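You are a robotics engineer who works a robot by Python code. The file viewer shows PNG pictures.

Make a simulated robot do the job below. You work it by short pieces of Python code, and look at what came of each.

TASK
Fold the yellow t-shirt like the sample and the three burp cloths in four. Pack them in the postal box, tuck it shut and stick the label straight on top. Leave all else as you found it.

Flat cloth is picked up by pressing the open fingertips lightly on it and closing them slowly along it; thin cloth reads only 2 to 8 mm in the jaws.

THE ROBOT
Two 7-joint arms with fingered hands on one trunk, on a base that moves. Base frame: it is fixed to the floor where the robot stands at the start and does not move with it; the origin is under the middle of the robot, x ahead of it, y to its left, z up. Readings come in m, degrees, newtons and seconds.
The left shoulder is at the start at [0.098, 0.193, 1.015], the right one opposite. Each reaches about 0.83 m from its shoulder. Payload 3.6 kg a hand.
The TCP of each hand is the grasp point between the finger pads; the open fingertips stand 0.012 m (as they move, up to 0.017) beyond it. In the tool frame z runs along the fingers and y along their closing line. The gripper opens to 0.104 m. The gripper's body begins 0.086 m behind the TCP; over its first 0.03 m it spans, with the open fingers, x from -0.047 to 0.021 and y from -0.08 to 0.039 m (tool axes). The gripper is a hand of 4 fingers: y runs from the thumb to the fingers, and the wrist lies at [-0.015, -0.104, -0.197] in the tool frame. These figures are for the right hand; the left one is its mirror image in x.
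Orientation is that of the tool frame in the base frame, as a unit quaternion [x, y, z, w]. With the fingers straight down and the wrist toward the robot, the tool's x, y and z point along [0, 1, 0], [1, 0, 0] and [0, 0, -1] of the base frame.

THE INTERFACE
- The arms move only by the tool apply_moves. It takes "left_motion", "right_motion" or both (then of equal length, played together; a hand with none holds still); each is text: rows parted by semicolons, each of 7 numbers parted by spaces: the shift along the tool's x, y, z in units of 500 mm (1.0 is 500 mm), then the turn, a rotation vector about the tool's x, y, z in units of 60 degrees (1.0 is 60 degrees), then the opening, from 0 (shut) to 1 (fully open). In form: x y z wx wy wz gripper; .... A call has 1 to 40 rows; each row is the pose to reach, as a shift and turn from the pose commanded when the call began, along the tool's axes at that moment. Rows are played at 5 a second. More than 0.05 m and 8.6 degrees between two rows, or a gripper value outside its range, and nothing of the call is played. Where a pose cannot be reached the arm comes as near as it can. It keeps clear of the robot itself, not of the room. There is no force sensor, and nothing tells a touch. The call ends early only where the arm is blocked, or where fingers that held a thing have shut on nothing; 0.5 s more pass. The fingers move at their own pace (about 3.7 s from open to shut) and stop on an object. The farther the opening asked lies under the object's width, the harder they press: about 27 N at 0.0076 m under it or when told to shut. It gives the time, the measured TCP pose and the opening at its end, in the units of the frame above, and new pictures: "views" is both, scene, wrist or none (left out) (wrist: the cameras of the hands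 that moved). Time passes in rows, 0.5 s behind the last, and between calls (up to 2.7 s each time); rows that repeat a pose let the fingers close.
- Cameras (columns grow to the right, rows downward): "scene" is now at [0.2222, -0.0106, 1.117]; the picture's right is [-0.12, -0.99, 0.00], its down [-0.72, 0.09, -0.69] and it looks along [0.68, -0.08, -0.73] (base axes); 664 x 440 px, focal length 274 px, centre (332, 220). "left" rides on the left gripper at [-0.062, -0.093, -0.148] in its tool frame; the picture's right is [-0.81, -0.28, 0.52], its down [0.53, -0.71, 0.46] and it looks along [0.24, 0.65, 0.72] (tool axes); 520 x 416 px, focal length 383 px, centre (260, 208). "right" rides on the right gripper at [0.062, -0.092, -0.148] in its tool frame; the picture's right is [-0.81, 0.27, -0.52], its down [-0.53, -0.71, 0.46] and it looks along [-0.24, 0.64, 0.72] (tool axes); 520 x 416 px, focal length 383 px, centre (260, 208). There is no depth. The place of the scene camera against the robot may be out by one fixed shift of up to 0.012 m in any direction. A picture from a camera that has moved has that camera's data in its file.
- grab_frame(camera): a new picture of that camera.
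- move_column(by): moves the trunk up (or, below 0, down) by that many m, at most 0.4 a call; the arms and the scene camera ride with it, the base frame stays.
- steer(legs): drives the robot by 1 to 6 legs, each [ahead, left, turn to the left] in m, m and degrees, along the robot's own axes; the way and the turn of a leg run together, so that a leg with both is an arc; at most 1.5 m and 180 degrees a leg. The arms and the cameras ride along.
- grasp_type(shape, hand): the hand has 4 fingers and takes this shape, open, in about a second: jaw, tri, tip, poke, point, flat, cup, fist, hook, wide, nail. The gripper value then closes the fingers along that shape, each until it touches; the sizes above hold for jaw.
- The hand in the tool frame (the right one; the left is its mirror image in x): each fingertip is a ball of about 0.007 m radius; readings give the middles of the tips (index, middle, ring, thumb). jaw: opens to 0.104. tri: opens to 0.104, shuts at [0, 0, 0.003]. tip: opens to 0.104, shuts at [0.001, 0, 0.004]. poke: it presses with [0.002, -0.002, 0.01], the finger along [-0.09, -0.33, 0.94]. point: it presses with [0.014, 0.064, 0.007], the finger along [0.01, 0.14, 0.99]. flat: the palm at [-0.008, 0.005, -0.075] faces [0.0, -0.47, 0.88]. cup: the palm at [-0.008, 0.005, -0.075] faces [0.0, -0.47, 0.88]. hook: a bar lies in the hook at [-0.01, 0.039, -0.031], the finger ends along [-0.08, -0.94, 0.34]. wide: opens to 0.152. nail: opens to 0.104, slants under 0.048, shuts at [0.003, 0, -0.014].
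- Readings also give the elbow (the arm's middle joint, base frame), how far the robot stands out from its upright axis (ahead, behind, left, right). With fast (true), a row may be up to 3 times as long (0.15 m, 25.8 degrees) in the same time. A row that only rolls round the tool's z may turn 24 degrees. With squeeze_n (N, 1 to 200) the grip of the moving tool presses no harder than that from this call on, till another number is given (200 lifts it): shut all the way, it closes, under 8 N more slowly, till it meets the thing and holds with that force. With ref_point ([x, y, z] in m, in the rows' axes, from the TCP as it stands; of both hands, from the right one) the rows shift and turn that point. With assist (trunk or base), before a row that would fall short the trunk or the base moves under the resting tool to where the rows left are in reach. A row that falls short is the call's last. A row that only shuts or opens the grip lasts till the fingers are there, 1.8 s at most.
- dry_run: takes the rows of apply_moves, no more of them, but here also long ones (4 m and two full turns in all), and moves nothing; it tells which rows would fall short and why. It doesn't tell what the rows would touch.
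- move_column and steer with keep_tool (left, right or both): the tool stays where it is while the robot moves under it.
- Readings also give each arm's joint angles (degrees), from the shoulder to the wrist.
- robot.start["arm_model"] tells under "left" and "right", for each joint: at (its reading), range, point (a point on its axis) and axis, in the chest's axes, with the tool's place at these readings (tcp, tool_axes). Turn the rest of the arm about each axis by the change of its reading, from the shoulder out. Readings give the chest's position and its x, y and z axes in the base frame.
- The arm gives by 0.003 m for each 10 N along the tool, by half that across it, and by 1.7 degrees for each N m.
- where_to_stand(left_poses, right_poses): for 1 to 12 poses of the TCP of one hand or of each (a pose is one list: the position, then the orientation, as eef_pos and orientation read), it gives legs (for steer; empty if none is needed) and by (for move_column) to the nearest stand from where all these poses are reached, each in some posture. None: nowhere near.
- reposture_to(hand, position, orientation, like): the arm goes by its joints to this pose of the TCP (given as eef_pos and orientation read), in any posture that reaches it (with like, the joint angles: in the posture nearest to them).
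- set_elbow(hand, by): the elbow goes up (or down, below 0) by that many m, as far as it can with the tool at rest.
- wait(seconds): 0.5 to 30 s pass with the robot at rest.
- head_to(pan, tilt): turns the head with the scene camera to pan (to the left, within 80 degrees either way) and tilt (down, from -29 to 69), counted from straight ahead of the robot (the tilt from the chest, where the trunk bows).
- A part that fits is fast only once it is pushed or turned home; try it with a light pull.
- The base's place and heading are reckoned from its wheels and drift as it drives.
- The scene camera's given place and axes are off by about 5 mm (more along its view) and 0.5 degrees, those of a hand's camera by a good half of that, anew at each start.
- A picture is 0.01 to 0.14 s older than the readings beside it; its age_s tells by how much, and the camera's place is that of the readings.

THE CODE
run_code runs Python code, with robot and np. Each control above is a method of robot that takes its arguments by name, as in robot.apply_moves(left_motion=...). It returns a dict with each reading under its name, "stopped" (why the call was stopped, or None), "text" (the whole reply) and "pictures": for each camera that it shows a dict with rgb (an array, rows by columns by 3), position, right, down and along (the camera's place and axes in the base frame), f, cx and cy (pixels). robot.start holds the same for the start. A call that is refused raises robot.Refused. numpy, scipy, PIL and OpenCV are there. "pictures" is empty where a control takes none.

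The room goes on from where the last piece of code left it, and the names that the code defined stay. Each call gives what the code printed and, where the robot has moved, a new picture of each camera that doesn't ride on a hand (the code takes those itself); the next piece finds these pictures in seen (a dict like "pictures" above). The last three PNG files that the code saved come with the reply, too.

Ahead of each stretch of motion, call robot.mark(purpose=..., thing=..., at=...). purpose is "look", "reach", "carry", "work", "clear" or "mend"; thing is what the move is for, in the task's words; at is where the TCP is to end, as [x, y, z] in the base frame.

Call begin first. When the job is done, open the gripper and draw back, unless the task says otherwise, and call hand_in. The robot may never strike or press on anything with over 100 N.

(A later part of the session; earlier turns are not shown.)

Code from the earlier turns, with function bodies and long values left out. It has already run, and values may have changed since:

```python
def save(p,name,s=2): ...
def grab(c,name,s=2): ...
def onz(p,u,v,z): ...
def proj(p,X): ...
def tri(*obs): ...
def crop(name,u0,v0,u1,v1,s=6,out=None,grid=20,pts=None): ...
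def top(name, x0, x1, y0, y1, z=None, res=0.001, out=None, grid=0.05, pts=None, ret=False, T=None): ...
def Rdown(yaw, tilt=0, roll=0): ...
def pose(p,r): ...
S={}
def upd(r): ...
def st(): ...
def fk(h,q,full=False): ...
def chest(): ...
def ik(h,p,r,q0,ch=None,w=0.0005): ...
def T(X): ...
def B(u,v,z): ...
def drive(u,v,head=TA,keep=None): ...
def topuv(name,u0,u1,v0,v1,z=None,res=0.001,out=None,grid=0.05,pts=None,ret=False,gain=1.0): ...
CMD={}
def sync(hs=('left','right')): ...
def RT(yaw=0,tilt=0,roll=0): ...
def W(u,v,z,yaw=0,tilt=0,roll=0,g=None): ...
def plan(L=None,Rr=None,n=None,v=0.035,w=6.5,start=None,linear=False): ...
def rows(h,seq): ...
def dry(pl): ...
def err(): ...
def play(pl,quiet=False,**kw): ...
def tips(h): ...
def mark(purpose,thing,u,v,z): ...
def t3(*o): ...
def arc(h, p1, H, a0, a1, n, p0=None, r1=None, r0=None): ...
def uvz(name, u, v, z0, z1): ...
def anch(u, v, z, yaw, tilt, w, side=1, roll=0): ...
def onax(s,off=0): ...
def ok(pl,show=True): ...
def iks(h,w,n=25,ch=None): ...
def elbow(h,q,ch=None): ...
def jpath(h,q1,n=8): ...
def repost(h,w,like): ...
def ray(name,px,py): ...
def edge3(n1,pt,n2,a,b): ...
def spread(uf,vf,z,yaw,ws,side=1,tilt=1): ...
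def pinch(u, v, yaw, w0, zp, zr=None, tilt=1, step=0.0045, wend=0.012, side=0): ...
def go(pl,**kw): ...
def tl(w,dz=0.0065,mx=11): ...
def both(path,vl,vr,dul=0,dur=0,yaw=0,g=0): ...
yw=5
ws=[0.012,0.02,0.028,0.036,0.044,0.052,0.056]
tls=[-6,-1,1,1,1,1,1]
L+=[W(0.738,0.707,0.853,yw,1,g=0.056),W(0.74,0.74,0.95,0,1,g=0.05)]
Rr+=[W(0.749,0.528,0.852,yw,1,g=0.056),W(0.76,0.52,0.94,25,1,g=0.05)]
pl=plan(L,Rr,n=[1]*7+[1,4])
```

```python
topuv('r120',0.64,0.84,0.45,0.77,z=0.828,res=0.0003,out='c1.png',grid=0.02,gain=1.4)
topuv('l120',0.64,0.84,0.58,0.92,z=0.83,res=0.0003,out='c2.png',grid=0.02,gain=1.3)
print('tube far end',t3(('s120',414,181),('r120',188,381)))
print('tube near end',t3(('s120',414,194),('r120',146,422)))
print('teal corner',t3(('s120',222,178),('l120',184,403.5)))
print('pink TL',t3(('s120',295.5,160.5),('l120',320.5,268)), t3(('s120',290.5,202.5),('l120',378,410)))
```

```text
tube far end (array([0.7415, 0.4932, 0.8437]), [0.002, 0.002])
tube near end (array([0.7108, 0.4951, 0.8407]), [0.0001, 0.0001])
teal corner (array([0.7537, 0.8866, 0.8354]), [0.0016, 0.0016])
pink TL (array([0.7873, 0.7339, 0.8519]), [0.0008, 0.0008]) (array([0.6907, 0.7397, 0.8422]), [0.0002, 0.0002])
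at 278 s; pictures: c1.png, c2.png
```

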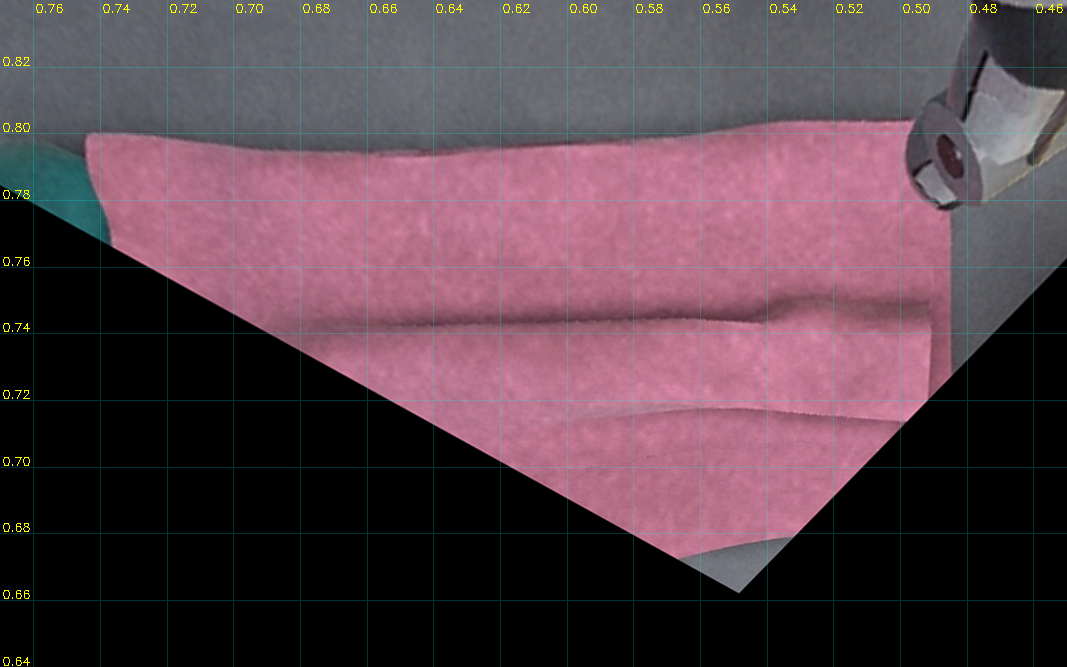

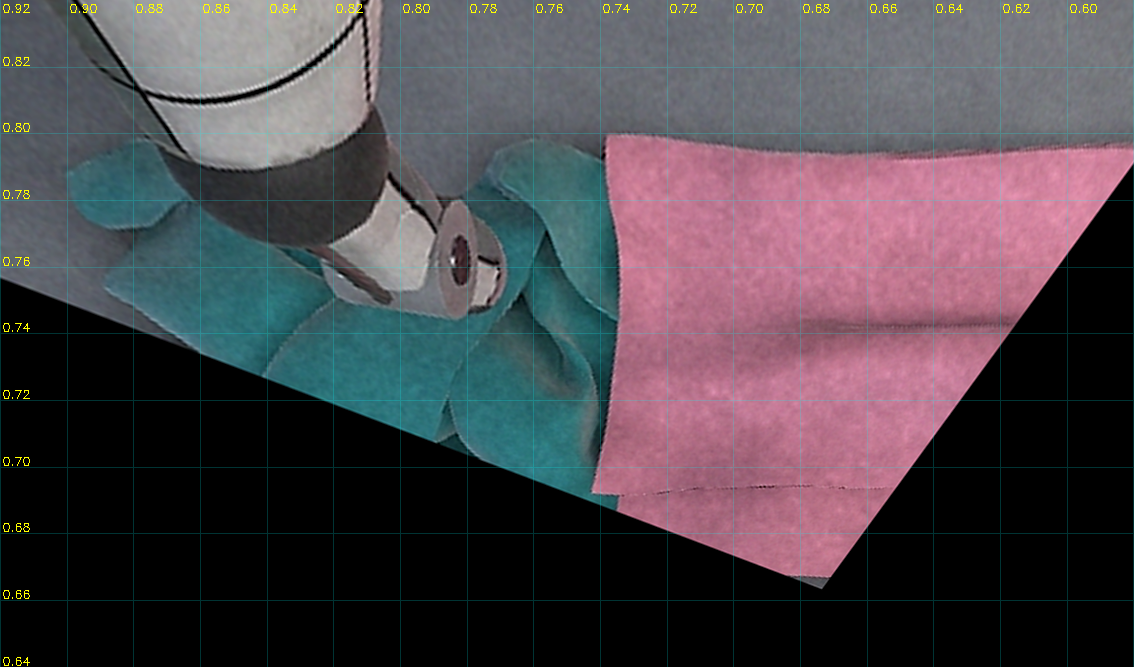

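```python
fu,fv=0.760,0.553
ws=[0.043,0.05,0.057,0.064,0.070,0.070]
Rr=[W(0.742,0.548,0.875,6,0,g=0.036),anch(fu,fv,0.843,0,-0.6,0.036,1),anch(fu,fv,0.8308,0,-0.6,0.036,1)]+[anch(fu,fv,0.8308,0,-0.6,w,1) for w in ws]
Rr+=[W(fu-0.043,fv,0.85,0,0,g=0.07),W(0.75,0.51,0.93,35,1,g=0.06)]
pl=plan(None,Rr,n=[4,2,2]+[1]*6+[1,6])
mark('mend','pink burp cloth',0.72,0.553,0.831)
go(pl)
grab('scene','s121',0); grab('right','r121',2)
topuv('s121',0.62,0.86,0.45,0.95,z=0.826,res=0.0005,out='c3.png',grid=0.05)
topuv('r121',0.64,0.84,0.45,0.77,z=0.828,res=0.0003,out='c1.png',grid=0.02,gain=1.4)
```

```text
["right joints allow a turn about the tool's z of: [140.0, -190.0]"]
rows 21 clock 283.6
left at [0.7406 0.7398 0.9491] off mm [ 0.6 -0.2 -0.9] deg 0.38 w 0.0499 jaw q [91.9, 40.8, -78.9, 123.7, 36.4, -88.7, 78.9]
right at [0.749  0.511  0.9285] off mm [-1.   1.  -1.5] deg 0.4 w 0.0603 jaw q [113.1, 59.2, -106.2, 117.1, 59.2, -41.5, 36.6]
at 284 s; pictures: scene, r121.png, c3.png, c1.png
```

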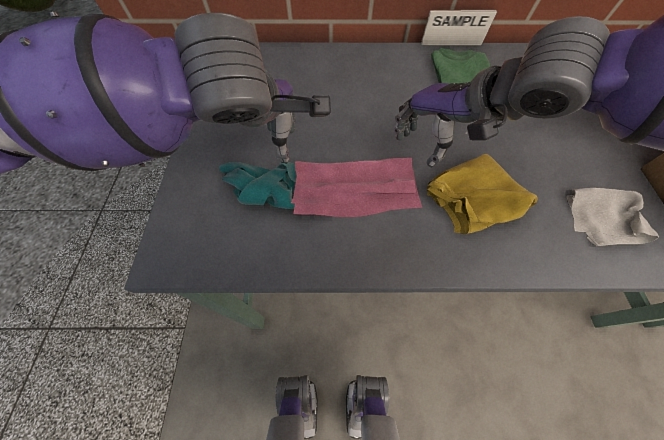

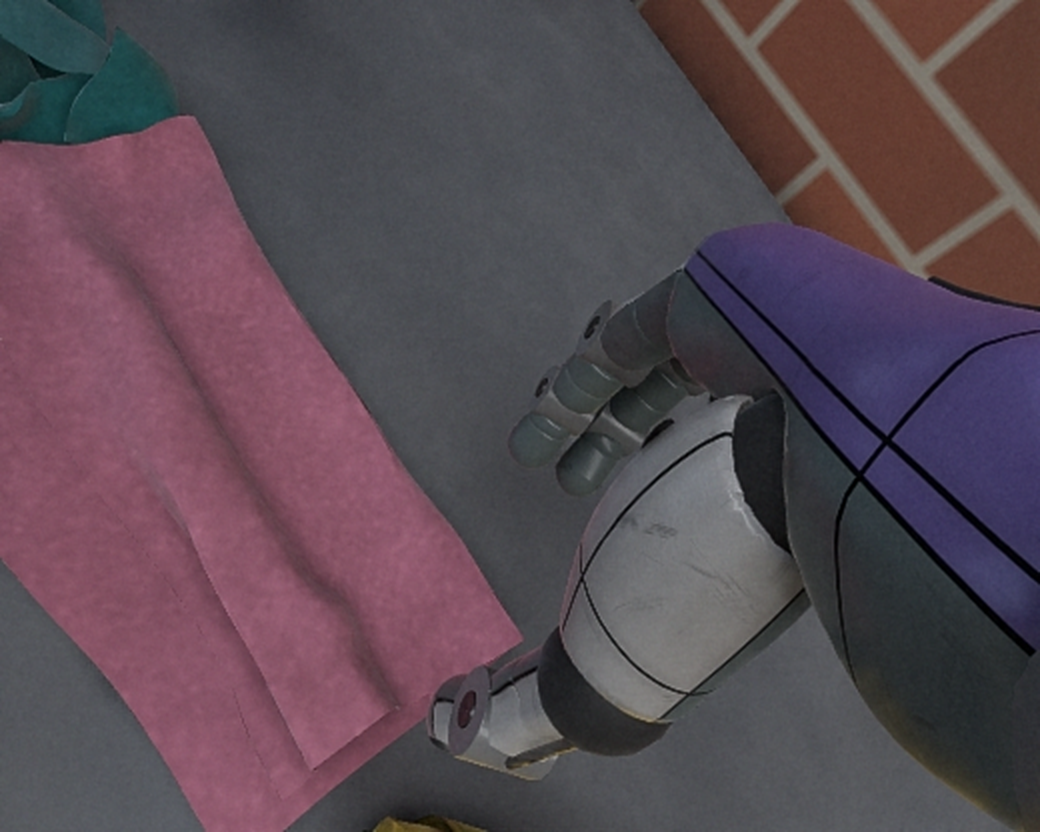

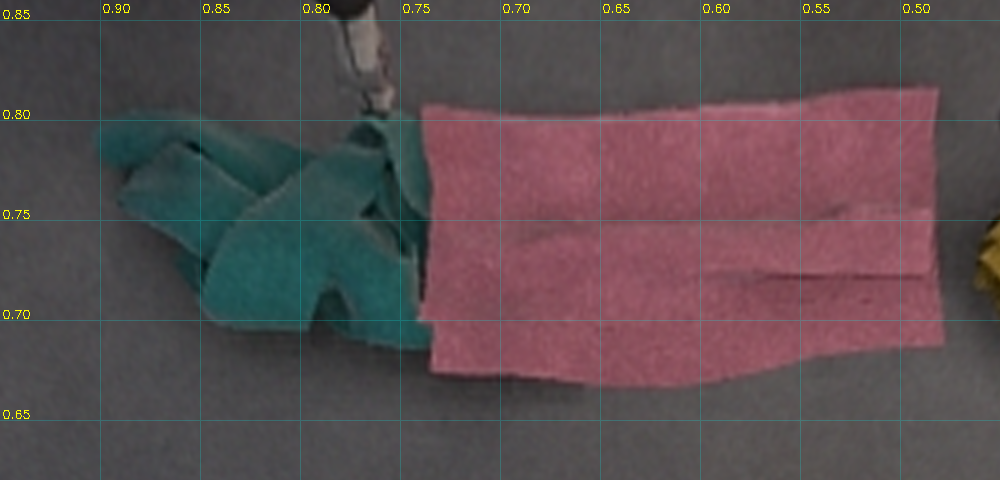

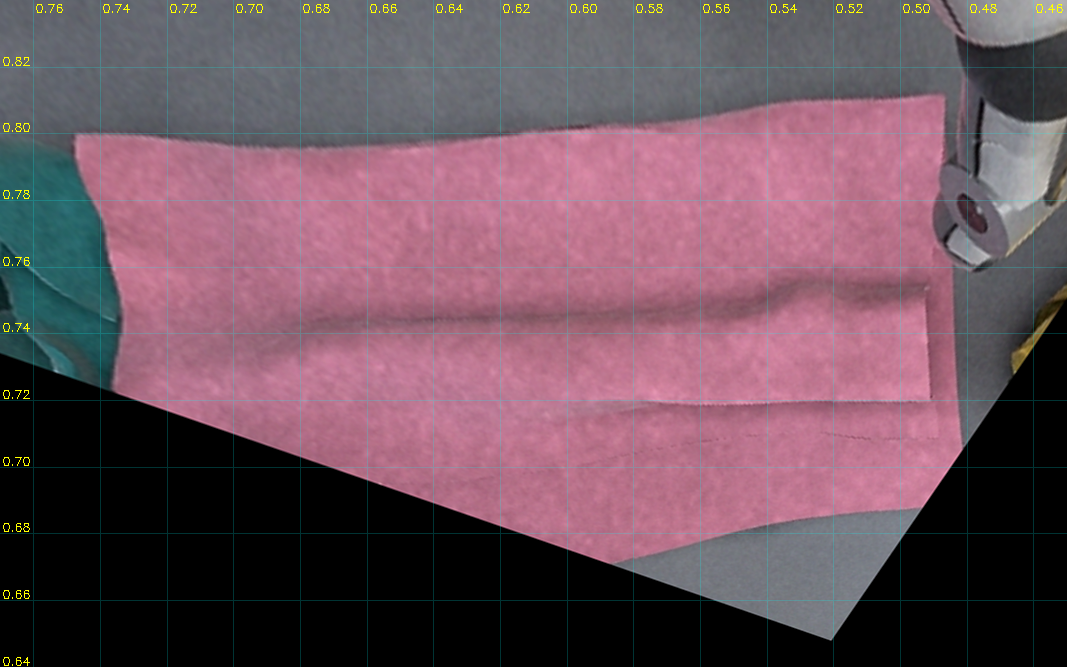

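```python
def zax(w): 
    z=w[1].apply([0,0,1]); return T(z+B(0,0,0))-T(B(0,0,0))
print(zax(W(0.7,0.6,0.83,-90,0,4)), zax(W(0.7,0.6,0.83,90,0,4)))
vm=0.6095
for h,w in [('left',W(0.70,vm,0.831,-90,1,0)),('right',W(0.78,vm,0.831,90,1,0)),('left',W(0.78,vm,0.831,-90,1,0)),('right',W(0.70,vm,0.831,90,1,0)),
            ('left',W(0.575,0.46,0.84,-90,1,0)),('right',W(0.655,0.46,0.84,90,1,0)),('left',W(0.575,0.58,0.97,-90,1,0)),('right',W(0.655,0.58,0.97,90,1,0)),('left',W(0.655,0.46,0.84,-90,1,0)),('right',W(0.575,0.46,0.84,90,1,0)),('right',W(0.575,0.58,0.97,90,1,0))]:
    print(h,T(w[0]).round(3), iks(h,w) if False else ik(h,w[0],w[1],np.array(S[h+'_joint angles'])))
```

```text
[ 0.0698  0.     -0.9976] [-0.0698 -0.     -0.9976]
left [0.7   0.61  0.831] (array([ 76.7963,  25.2492, -73.13  ,  92.1365,  76.9592, -57.3423,
       -34.0899]), np.float64(5.344393973439063e-06))
right [0.78  0.61  0.831] (array([ 92.1687,  31.6051, -89.0125,  74.3032, 108.6131, -51.6445,
       -61.504 ]), np.float64(3.0332765701528797e-05))
left [0.78  0.61  0.831] (array([ 79.7123,  15.3825, -66.1832,  68.3446,  83.2756, -62.6339,
       -51.031 ]), np.float64(8.544983995539352e-06))
right [0.7   0.61  0.831] (array([ 91.1811,  41.7256, -93.0828,  97.3657,  97.462 , -44.0771,
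       -45.9269]), np.float64(4.973216929334442e-06))
left [0.575 0.46  0.84 ] (array([ 86.1133,   6.0549, -95.2134,  99.7964,  56.4545, -49.4681,
         7.6885]), np.float64(3.6990472279659013e-06))
right [0.655 0.46  0.84 ] (array([ 89.0879,  66.1401, -92.1607, 105.2648, 110.6422, -47.8166,
       -68.2779]), np.float64(5.516007118590804e-06))
left [0.575 0.58  0.97 ] (array([ 91.2306,  27.5829, -77.0483, 126.8827,  71.1493, -65.5475,
         5.6522]), np.float64(2.898795569613663e-06))
right [0.655 0.58  0.97 ] (array([ 115.6047,   54.7408, -101.0825,  118.9312,  107.0847,  -47.8117,
        -35.2714]), np.float64(5.319480310336259e-05))
left [0.655 0.46  0.84 ] (array([ 81.7234,   3.8897, -82.8662,  83.7789,  66.7855, -53.6093,
       -15.2881]), np.float64(5.067443023636174e-06))
right [0.575 0.46  0.84 ] (array([  94.8334,   76.2317, -105.5292,  121.4716,  104.1004,  -39.0293,
        -63.242 ]), np.float64(6.19512128930484e-06))
right [0.575 0.58  0.97 ] (array([113.0539,  62.2407, -99.8688, 136.6685,  94.5557, -46.6769,
       -20.8556]), np.float64(3.242390540065451e-06))
at 284 s; pictures: none, as the robot has not moved
```

```python
def pinch(u,v,yaw,w0,zp,zr=None,tilt=1,step=0.0045,wend=0.012,side=0,roll=0):
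    zr=zp+0.0025 if zr is None else zr
    out=[]; n=max(1,int(np.floor((w0-wend)/step)))
    y=np.array([np.cos(np.radians(yaw)),np.sin(np.radians(yaw))])
    def wp(w,z):
        s=side*(w0-max(w,0.006))/2
        return W(u+s*y[0],v+s*y[1],z,yaw,tilt,roll,g=w)
    for w in np.linspace(w0,wend,n+1)[1:]: out.append(wp(w,zp))
    out+= [wp(0.006,(zp+zr)/2),wp(0,zr),wp(0,zr)]
    return out
w0=0.056; uL,uR=0.700,0.780; vL,vR=0.608,0.611; yl,yr=-88,92; zp=0.8305
pcL=pinch(uL,vL,yl,w0,zp,0.833,roll=3); pcR=pinch(uR,vR,yr,w0,zp,0.833,roll=3)
L=[W(0.70,0.70,0.92,-62,1,2,g=w0),W(uL-0.004,vL+0.012,0.865,yl,1,3,g=w0),W(uL,vL,0.843,yl,1,3,g=w0),W(uL,vL,zp,yl,1,3,g=w0),W(uL,vL,zp,yl,1,3,g=w0)]+pcL+[W(uL,vL,0.878,yl,1,3,g=0)]
Rr=[W(0.785,0.54,0.91,78,1,2,g=w0),W(uR+0.004,vR-0.012,0.865,yr,1,3,g=w0),W(uR,vR,0.843,yr,1,3,g=w0),W(uR,vR,zp,yr,1,3,g=w0),W(uR,vR,zp,yr,1,3,g=w0)]+pcR+[W(uR,vR,0.878,yr,1,3,g=0)]
pl=plan(L,Rr,n=[10,5,2,2,1]+[1]*len(pcL)+[3])
dry(pl)
```

```text
left 35 every row is in reach
left fingertips at the last pose, as now bent (base frame): [[0.617, 0.66, 0.873], [0.634, 0.662, 0.874], [0.65, 0.665, 0.879], [0.613, 0.725, 0.873]]
right 35 every row is in reach
right fingertips at the last pose, as now bent (base frame): [[0.684, 0.741, 0.874], [0.7, 0.745, 0.874], [0.717, 0.748, 0.877], [0.702, 0.668, 0.874]]
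at 284 s; pictures: scene
```

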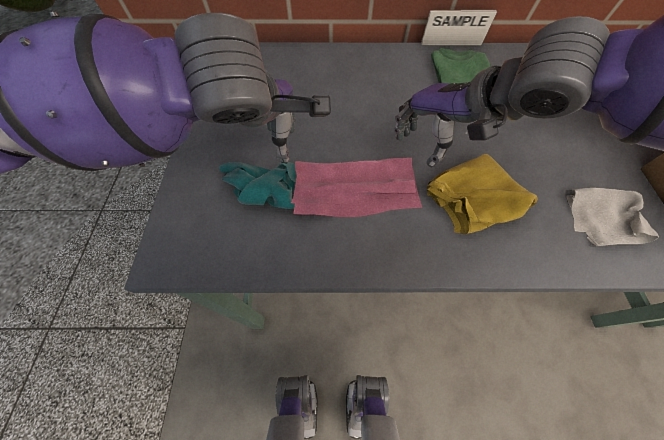

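```python
def hand_spheres(h,p,r,g):
    w=g*0.104; m=1 if h=='right' else -1
    out=[]
    def seg(a,b,ra,rb,n):
        a=np.array(a,float);b=np.array(b,float)
        for t in np.linspace(0,1,n): out.append(np.r_[a+(b-a)*t,ra+(rb-ra)*t])
    for x,z in ((0.006,0.003),(-0.011,0.004),(-0.028,0.0)):
        ym=min(w/2+0.0075+0.028,0.064)
        seg((x,w/2+0.0075,z),(x*1.2,ym,-0.04),0.007,0.01,5); seg((x*1.2,ym,-0.04),(x*1.25,0.026,-0.097),0.01,0.012,5)
    seg((0,-w/2-0.0075,0.003),(0.002,max(-w/2-0.03,-0.056),-0.03),0.007,0.012,4); seg((0.002,max(-w/2-0.03,-0.056),-0.03),(0.003,-0.058,-0.10),0.013,0.02,6)
    for x in (-0.032,-0.013,0.006):
        seg((x,0.022,-0.101),(x,-0.063,-0.103),0.015,0.015,6)
    seg((-0.013,-0.025,-0.125),(-0.015,-0.085,-0.175),0.034,0.036,4)
    out.append(np.array([-0.015,-0.104,-0.197,0.052]))
    seg((0.02,-0.095,-0.165),(0.062,-0.093,-0.148),0.012,0.021,3)
    A=np.array(out); A[:,0]*=m
    C=r.apply(A[:,:3])+p
    return np.c_[np.array([T(c) for c in C]),A[:,3]]
def hh(pl):
    n=len(next(iter(pl.values()))); res=[]
    for i in range(n):
        a=hand_spheres('left',*(pl['left'][i] if 'left' in pl else CMD['left'])); b=hand_spheres('right',*(pl['right'][i] if 'right' in pl else CMD['right']))
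        d=np.linalg.norm(a[:,None,:3]-b[None,:,:3],axis=2)-a[:,None,3]-b[None,:,3]
        res.append(d.min())
    return np.array(res)
print(type(pl), pl['left'][0])
print(hh(pl).round(3))
```

```text
<class 'dict'> (array([0.6341, 0.8268, 0.9496]), Rotation.from_matrix(array([[-0.0193,  0.9996,  0.0191],
                            [ 0.9998,  0.0192,  0.0036],
                            [ 0.0032,  0.0192, -0.9998]])), 0.4865384615384616)
[0.149 0.14  0.128 0.116 0.104 0.093 0.082 0.073 0.063 0.048 0.03  0.019
 0.025 0.027 0.03  0.026 0.023 0.023 0.023 0.023 0.023 0.023 0.023 0.023
 0.023 0.023 0.023 0.023 0.023 0.023 0.023 0.023 0.023 0.023 0.023]
at 284 s; pictures: none, as the robot has not moved
```

```python
mark('reach','pink burp cloth',uL,vL,0.831)
go(pl,squeeze_n=13)
grab('scene','s122',0); grab('left','l122',2); grab('right','r122',2)
crop('s122',230,100,470,240,5,out='c1.png',grid=20)
```

```text
["left joints allow a turn about the tool's z of: [80.0, -170.0]", "right joints allow a turn about the tool's z of: [30.0, -60.0]"]
rows 35 clock 292.7
left at [0.7011 0.6083 0.8765] off mm [ 1.1  0.3 -1.5] deg 0.32 w 0.0065 jaw q [94.9, 29.2, -91.3, 100.3, 81.1, -45.5, -20.9]
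right at [0.779  0.6117 0.8767] off mm [-1.   0.7 -1.3] deg 0.18 w 0.0097 jaw q [102.0, 31.4, -97.0, 75.1, 119.2, -54.0, -62.0]
at 293 s; pictures: scene, l122.png, r122.png, c1.png
```

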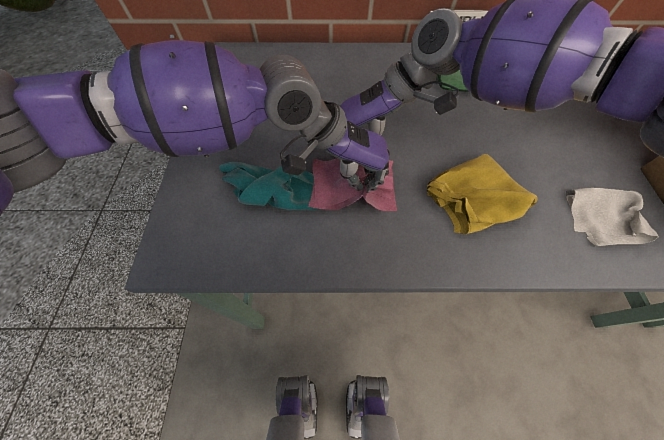

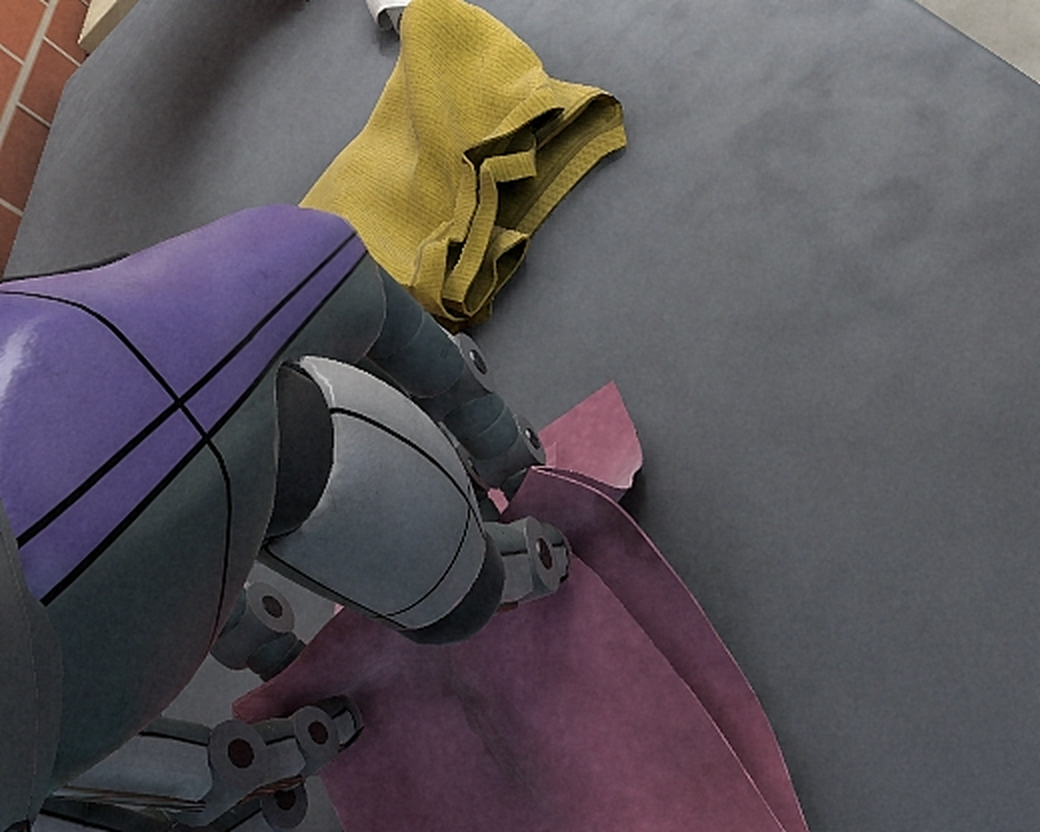

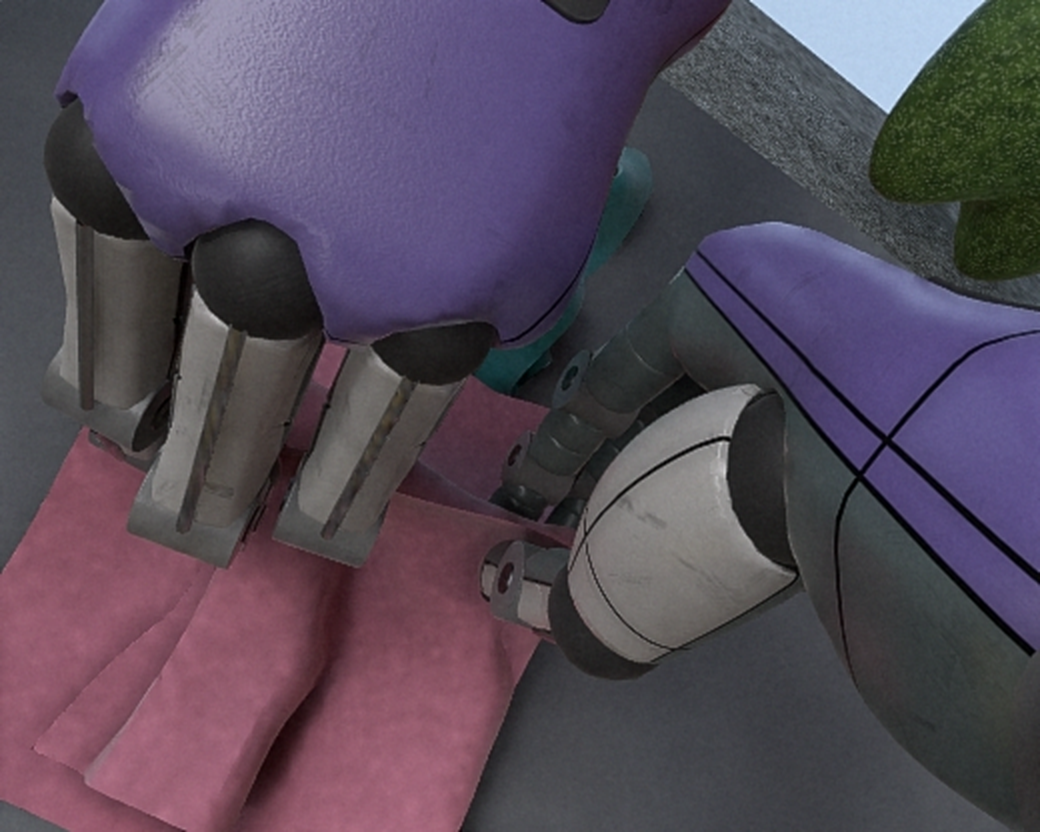

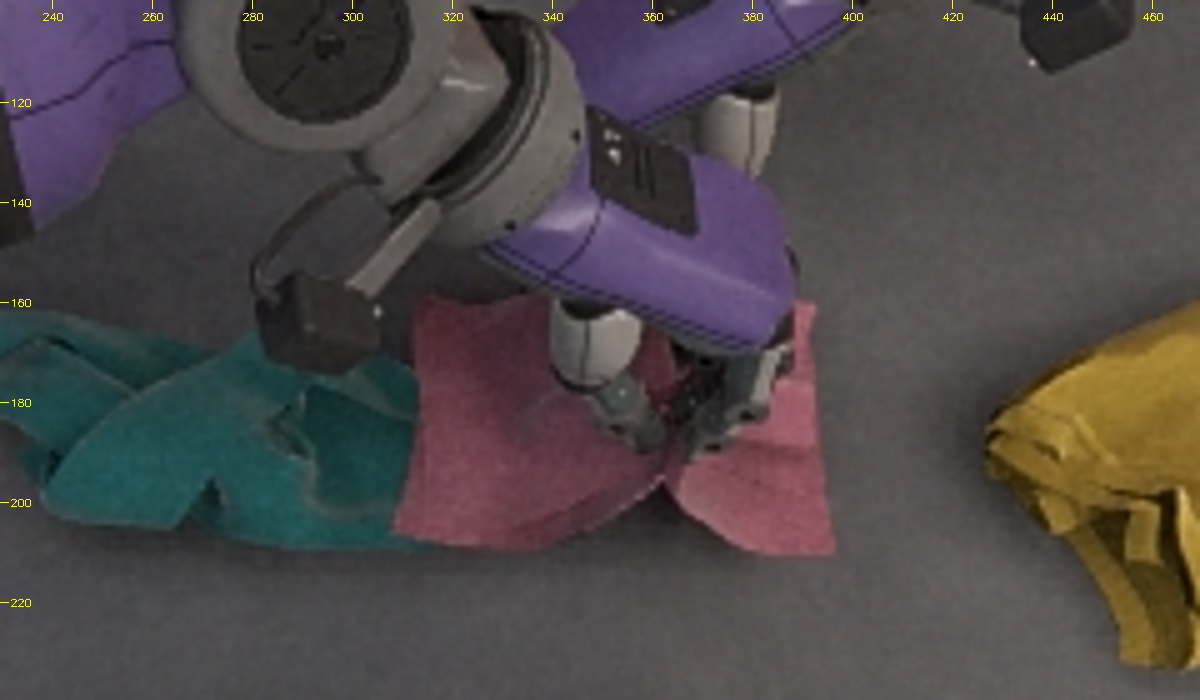

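```python
def pair(path,du=0.08,g=0,roll=3,yl=-90,yr=90):
    # path: (u of near hand, v, z, lean) ; lean>0: tops lean to the right
    return [W(p[0],p[1],p[2],yl,-p[3],roll,g=g) for p in path],[W(p[0]+du,p[1],p[2],yr,p[3],roll,g=g) for p in path]
L,Rr=pair([(0.695,0.60,0.93,0),(0.66,0.585,0.975,0),(0.605,0.60,0.975,0),(0.588,0.615,0.962,0)])
pl=plan(L,Rr,n=[3,3,3,2]); print(hh(pl).min())
mark('work','pink burp cloth',0.588,0.615,0.962)
go(pl)
grab('scene','s123',2); grab('left','l123',2); grab('right','r123',2)
```

```text
0.022708415513791436
["left joints allow a turn about the tool's z of: [80.0, -140.0]", "right joints allow a turn about the tool's z of: [70.0, -160.0]"]
rows 11 clock 295.8
left at [0.589  0.6155 0.9608] off mm [ 1.   0.5 -1.2] deg 0.19 w 0.007 jaw q [102.7, 35.3, -89.5, 129.4, 72.8, -54.7, 4.9]
right at [0.6673 0.6161 0.961 ] off mm [-0.7  1.1 -1. ] deg 0.3 w 0.0096 jaw q [114.6, 46.1, -101.0, 112.9, 107.6, -47.9, -31.8]
at 296 s; pictures: scene, s123.png, l123.png, r123.png
```

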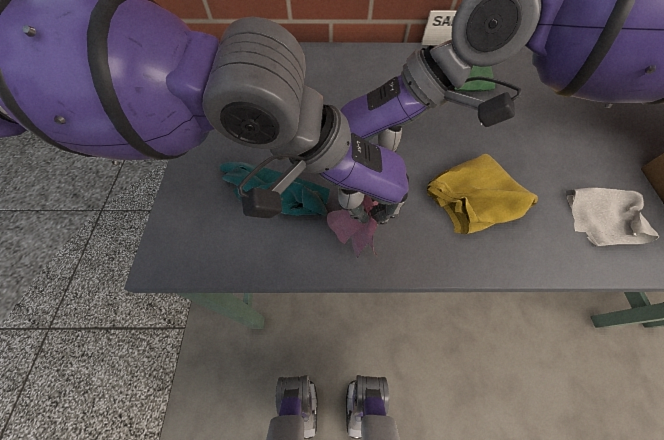

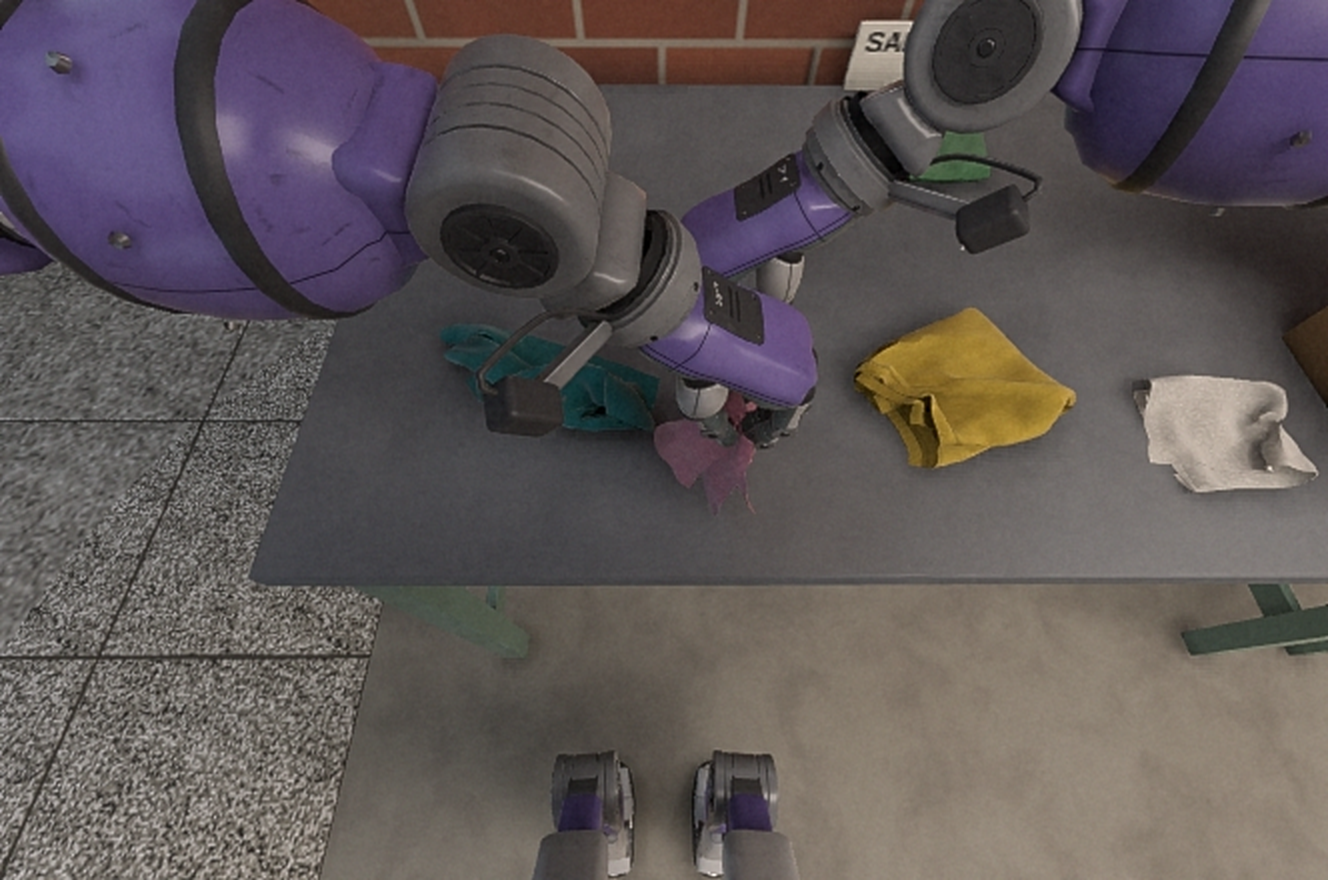

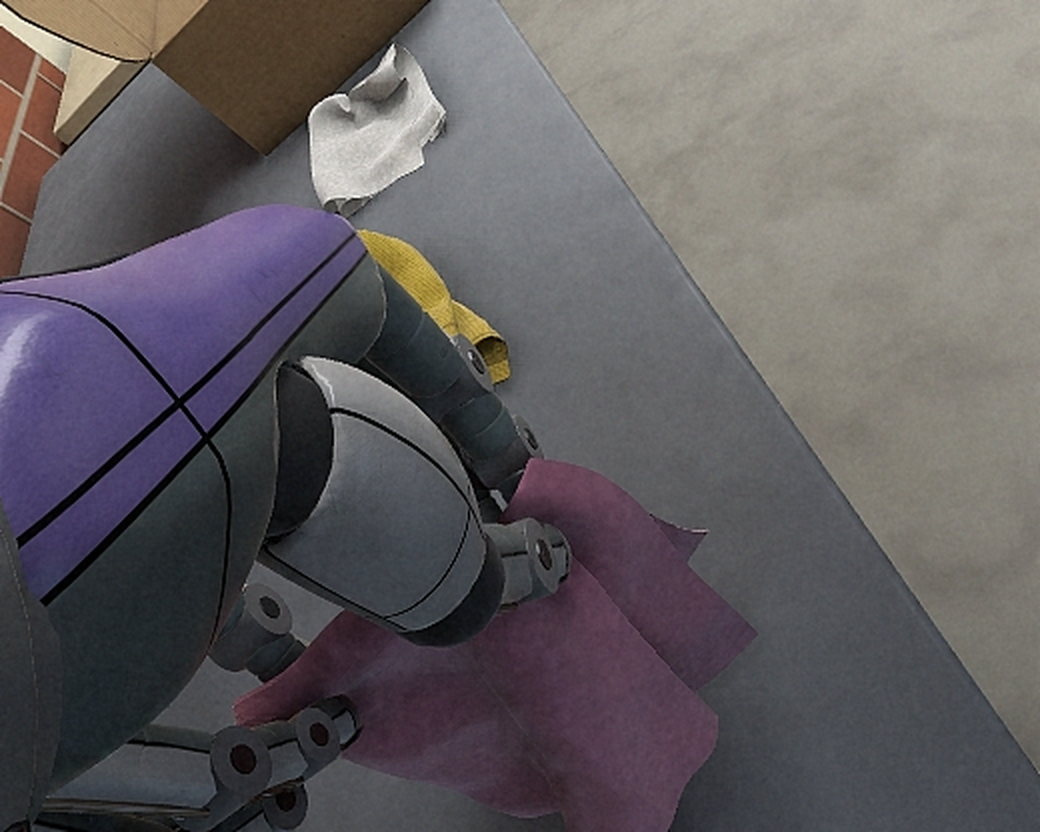

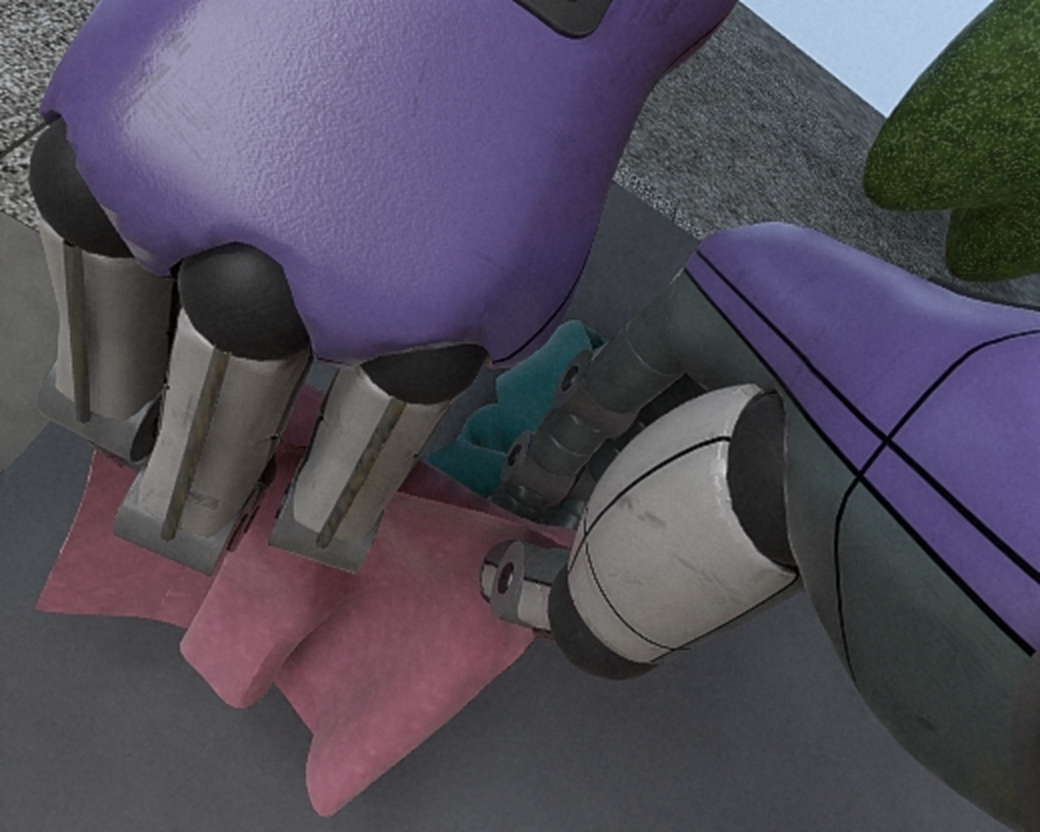

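```python
L,Rr=pair([(0.586,0.603,0.935,0),(0.585,0.567,0.897,8),(0.585,0.523,0.862,20),(0.585,0.492,0.842,30)],du=0.083)
pl=plan(L,Rr,n=[2,3,3,3]); print(hh(pl).min())
mark('work','pink burp cloth',0.585,0.492,0.842)
go(pl)
grab('scene','s124',2); grab('left','l124',2); grab('right','r124',2)
print(tips('left'));print(tips('right'))
```

```text
0.024595769122366246
["left joints allow a turn about the tool's z of: [50.0, -80.0]", "right joints allow a turn about the tool's z of: [70.0, -110.0]"]
rows 11 clock 298.9
left at [0.5868 0.4914 0.8413] off mm [ 1.8 -0.6 -0.7] deg 0.29 w 0.007 jaw q [94.1, -9.8, -98.6, 85.0, 67.2, -76.7, 6.6]
right at [0.6668 0.4927 0.841 ] off mm [-1.2  0.7 -1. ] deg 0.07 w 0.0095 jaw q [74.5, 60.1, -82.3, 85.0, 151.0, -57.9, -106.8]
[[0.5818 0.4844 0.8316]
 [0.5986 0.4828 0.8332]
 [0.6148 0.4852 0.8387]
 [0.5852 0.4944 0.8423]]
[[0.6606 0.5029 0.8433]
 [0.6771 0.5035 0.8434]
 [0.6938 0.4993 0.8431]
 [0.6653 0.4895 0.8389]]
at 299 s; pictures: scene, s124.png, l124.png, r124.png
```

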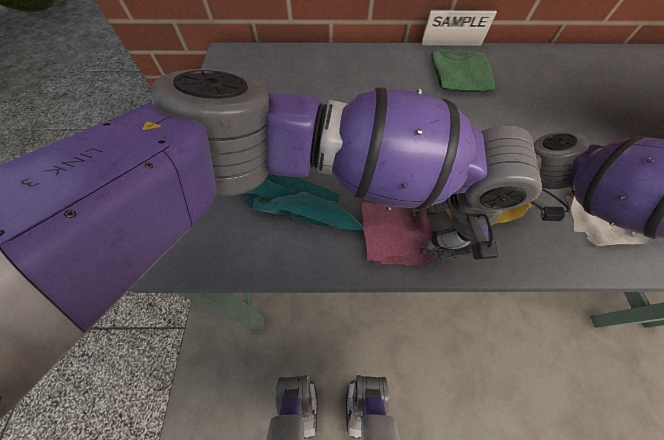

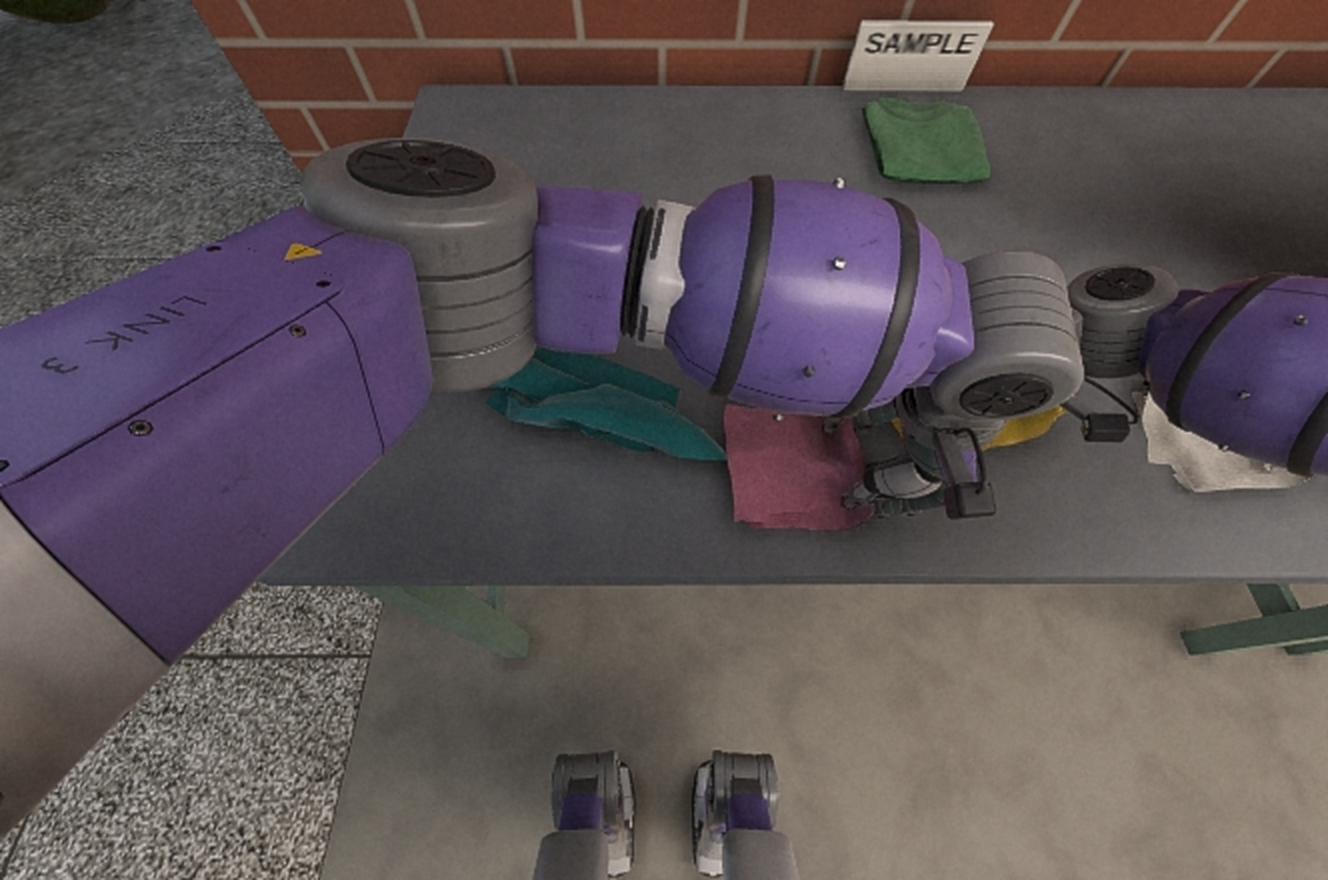

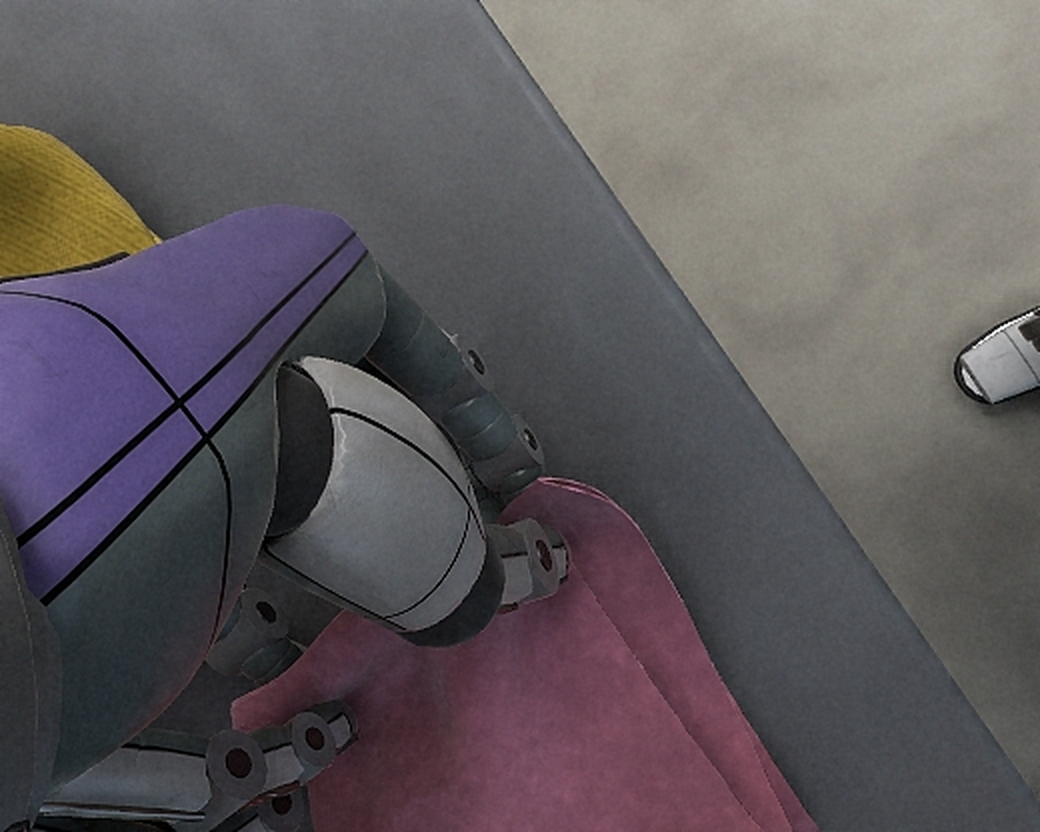

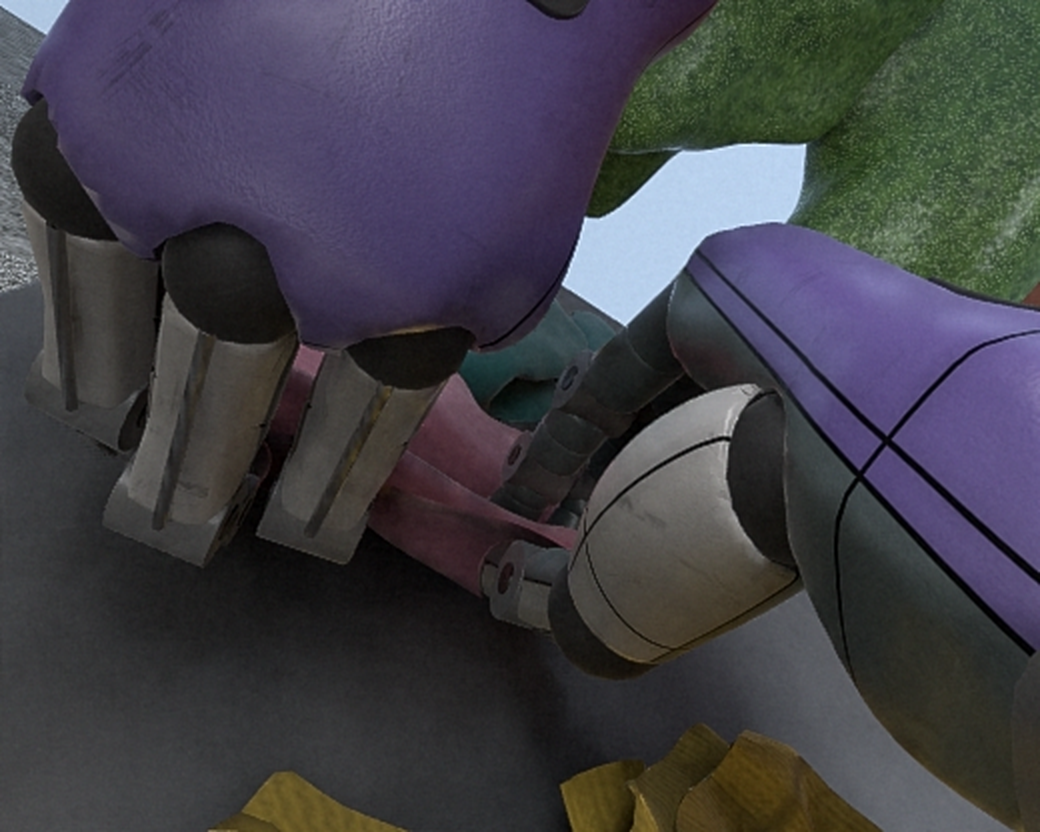

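```python
def pw(u,v,z,lean,g,du=0.083,roll=3): 
    return W(u,v,z,-90,-lean,roll,g=g),W(u+du,v,z,90,lean,roll,g=g)
seq=[pw(0.585,0.488,0.843,25,0.014),pw(0.585,0.482,0.843,18,0.024),pw(0.585,0.475,0.843,12,0.032),pw(0.585,0.472,0.862,8,0.034)]
L=[s[0] for s in seq]+[W(0.60,0.56,0.93,-80,0,1,g=0.04),W(0.63,0.72,0.96,-60,0,0,g=0.04)]
Rr=[s[1] for s in seq]+[W(0.69,0.46,0.92,85,2,1,g=0.034),W(0.70,0.47,0.94,75,0,0,g=0.03)]
pl=plan(L,Rr,n=[1,2,1,2,4,5]); print(hh(pl).round(3))
mark('clear','pink burp cloth',0.63,0.72,0.96)
go(pl)
grab('scene','s125',0); grab('left','l125',2); grab('right','r125',2)
crop('s125',220,150,460,280,5,out='c1.png',grid=20)
```

```text
[0.026 0.026 0.026 0.026 0.026 0.026 0.023 0.025 0.027 0.026 0.033 0.054
 0.083 0.111 0.139]
["left joints allow a turn about the tool's z of: [210.0, -120.0]", "right joints allow a turn about the tool's z of: [170.0, -160.0]"]
rows 15 clock 302.4
left at [0.6308 0.7205 0.9596] off mm [ 0.8  0.5 -0.4] deg 0.57 w 0.0389 jaw q [84.7, 55.1, -70.5, 136.0, 63.1, -62.3, 19.2]
right at [0.6993 0.4714 0.9399] off mm [-0.7  1.4 -0.1] deg 0.34 w 0.03 jaw q [101.1, 67.5, -88.5, 110.7, 105.2, -51.2, -41.2]
at 302 s; pictures: scene, l125.png, r125.png, c1.png
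```

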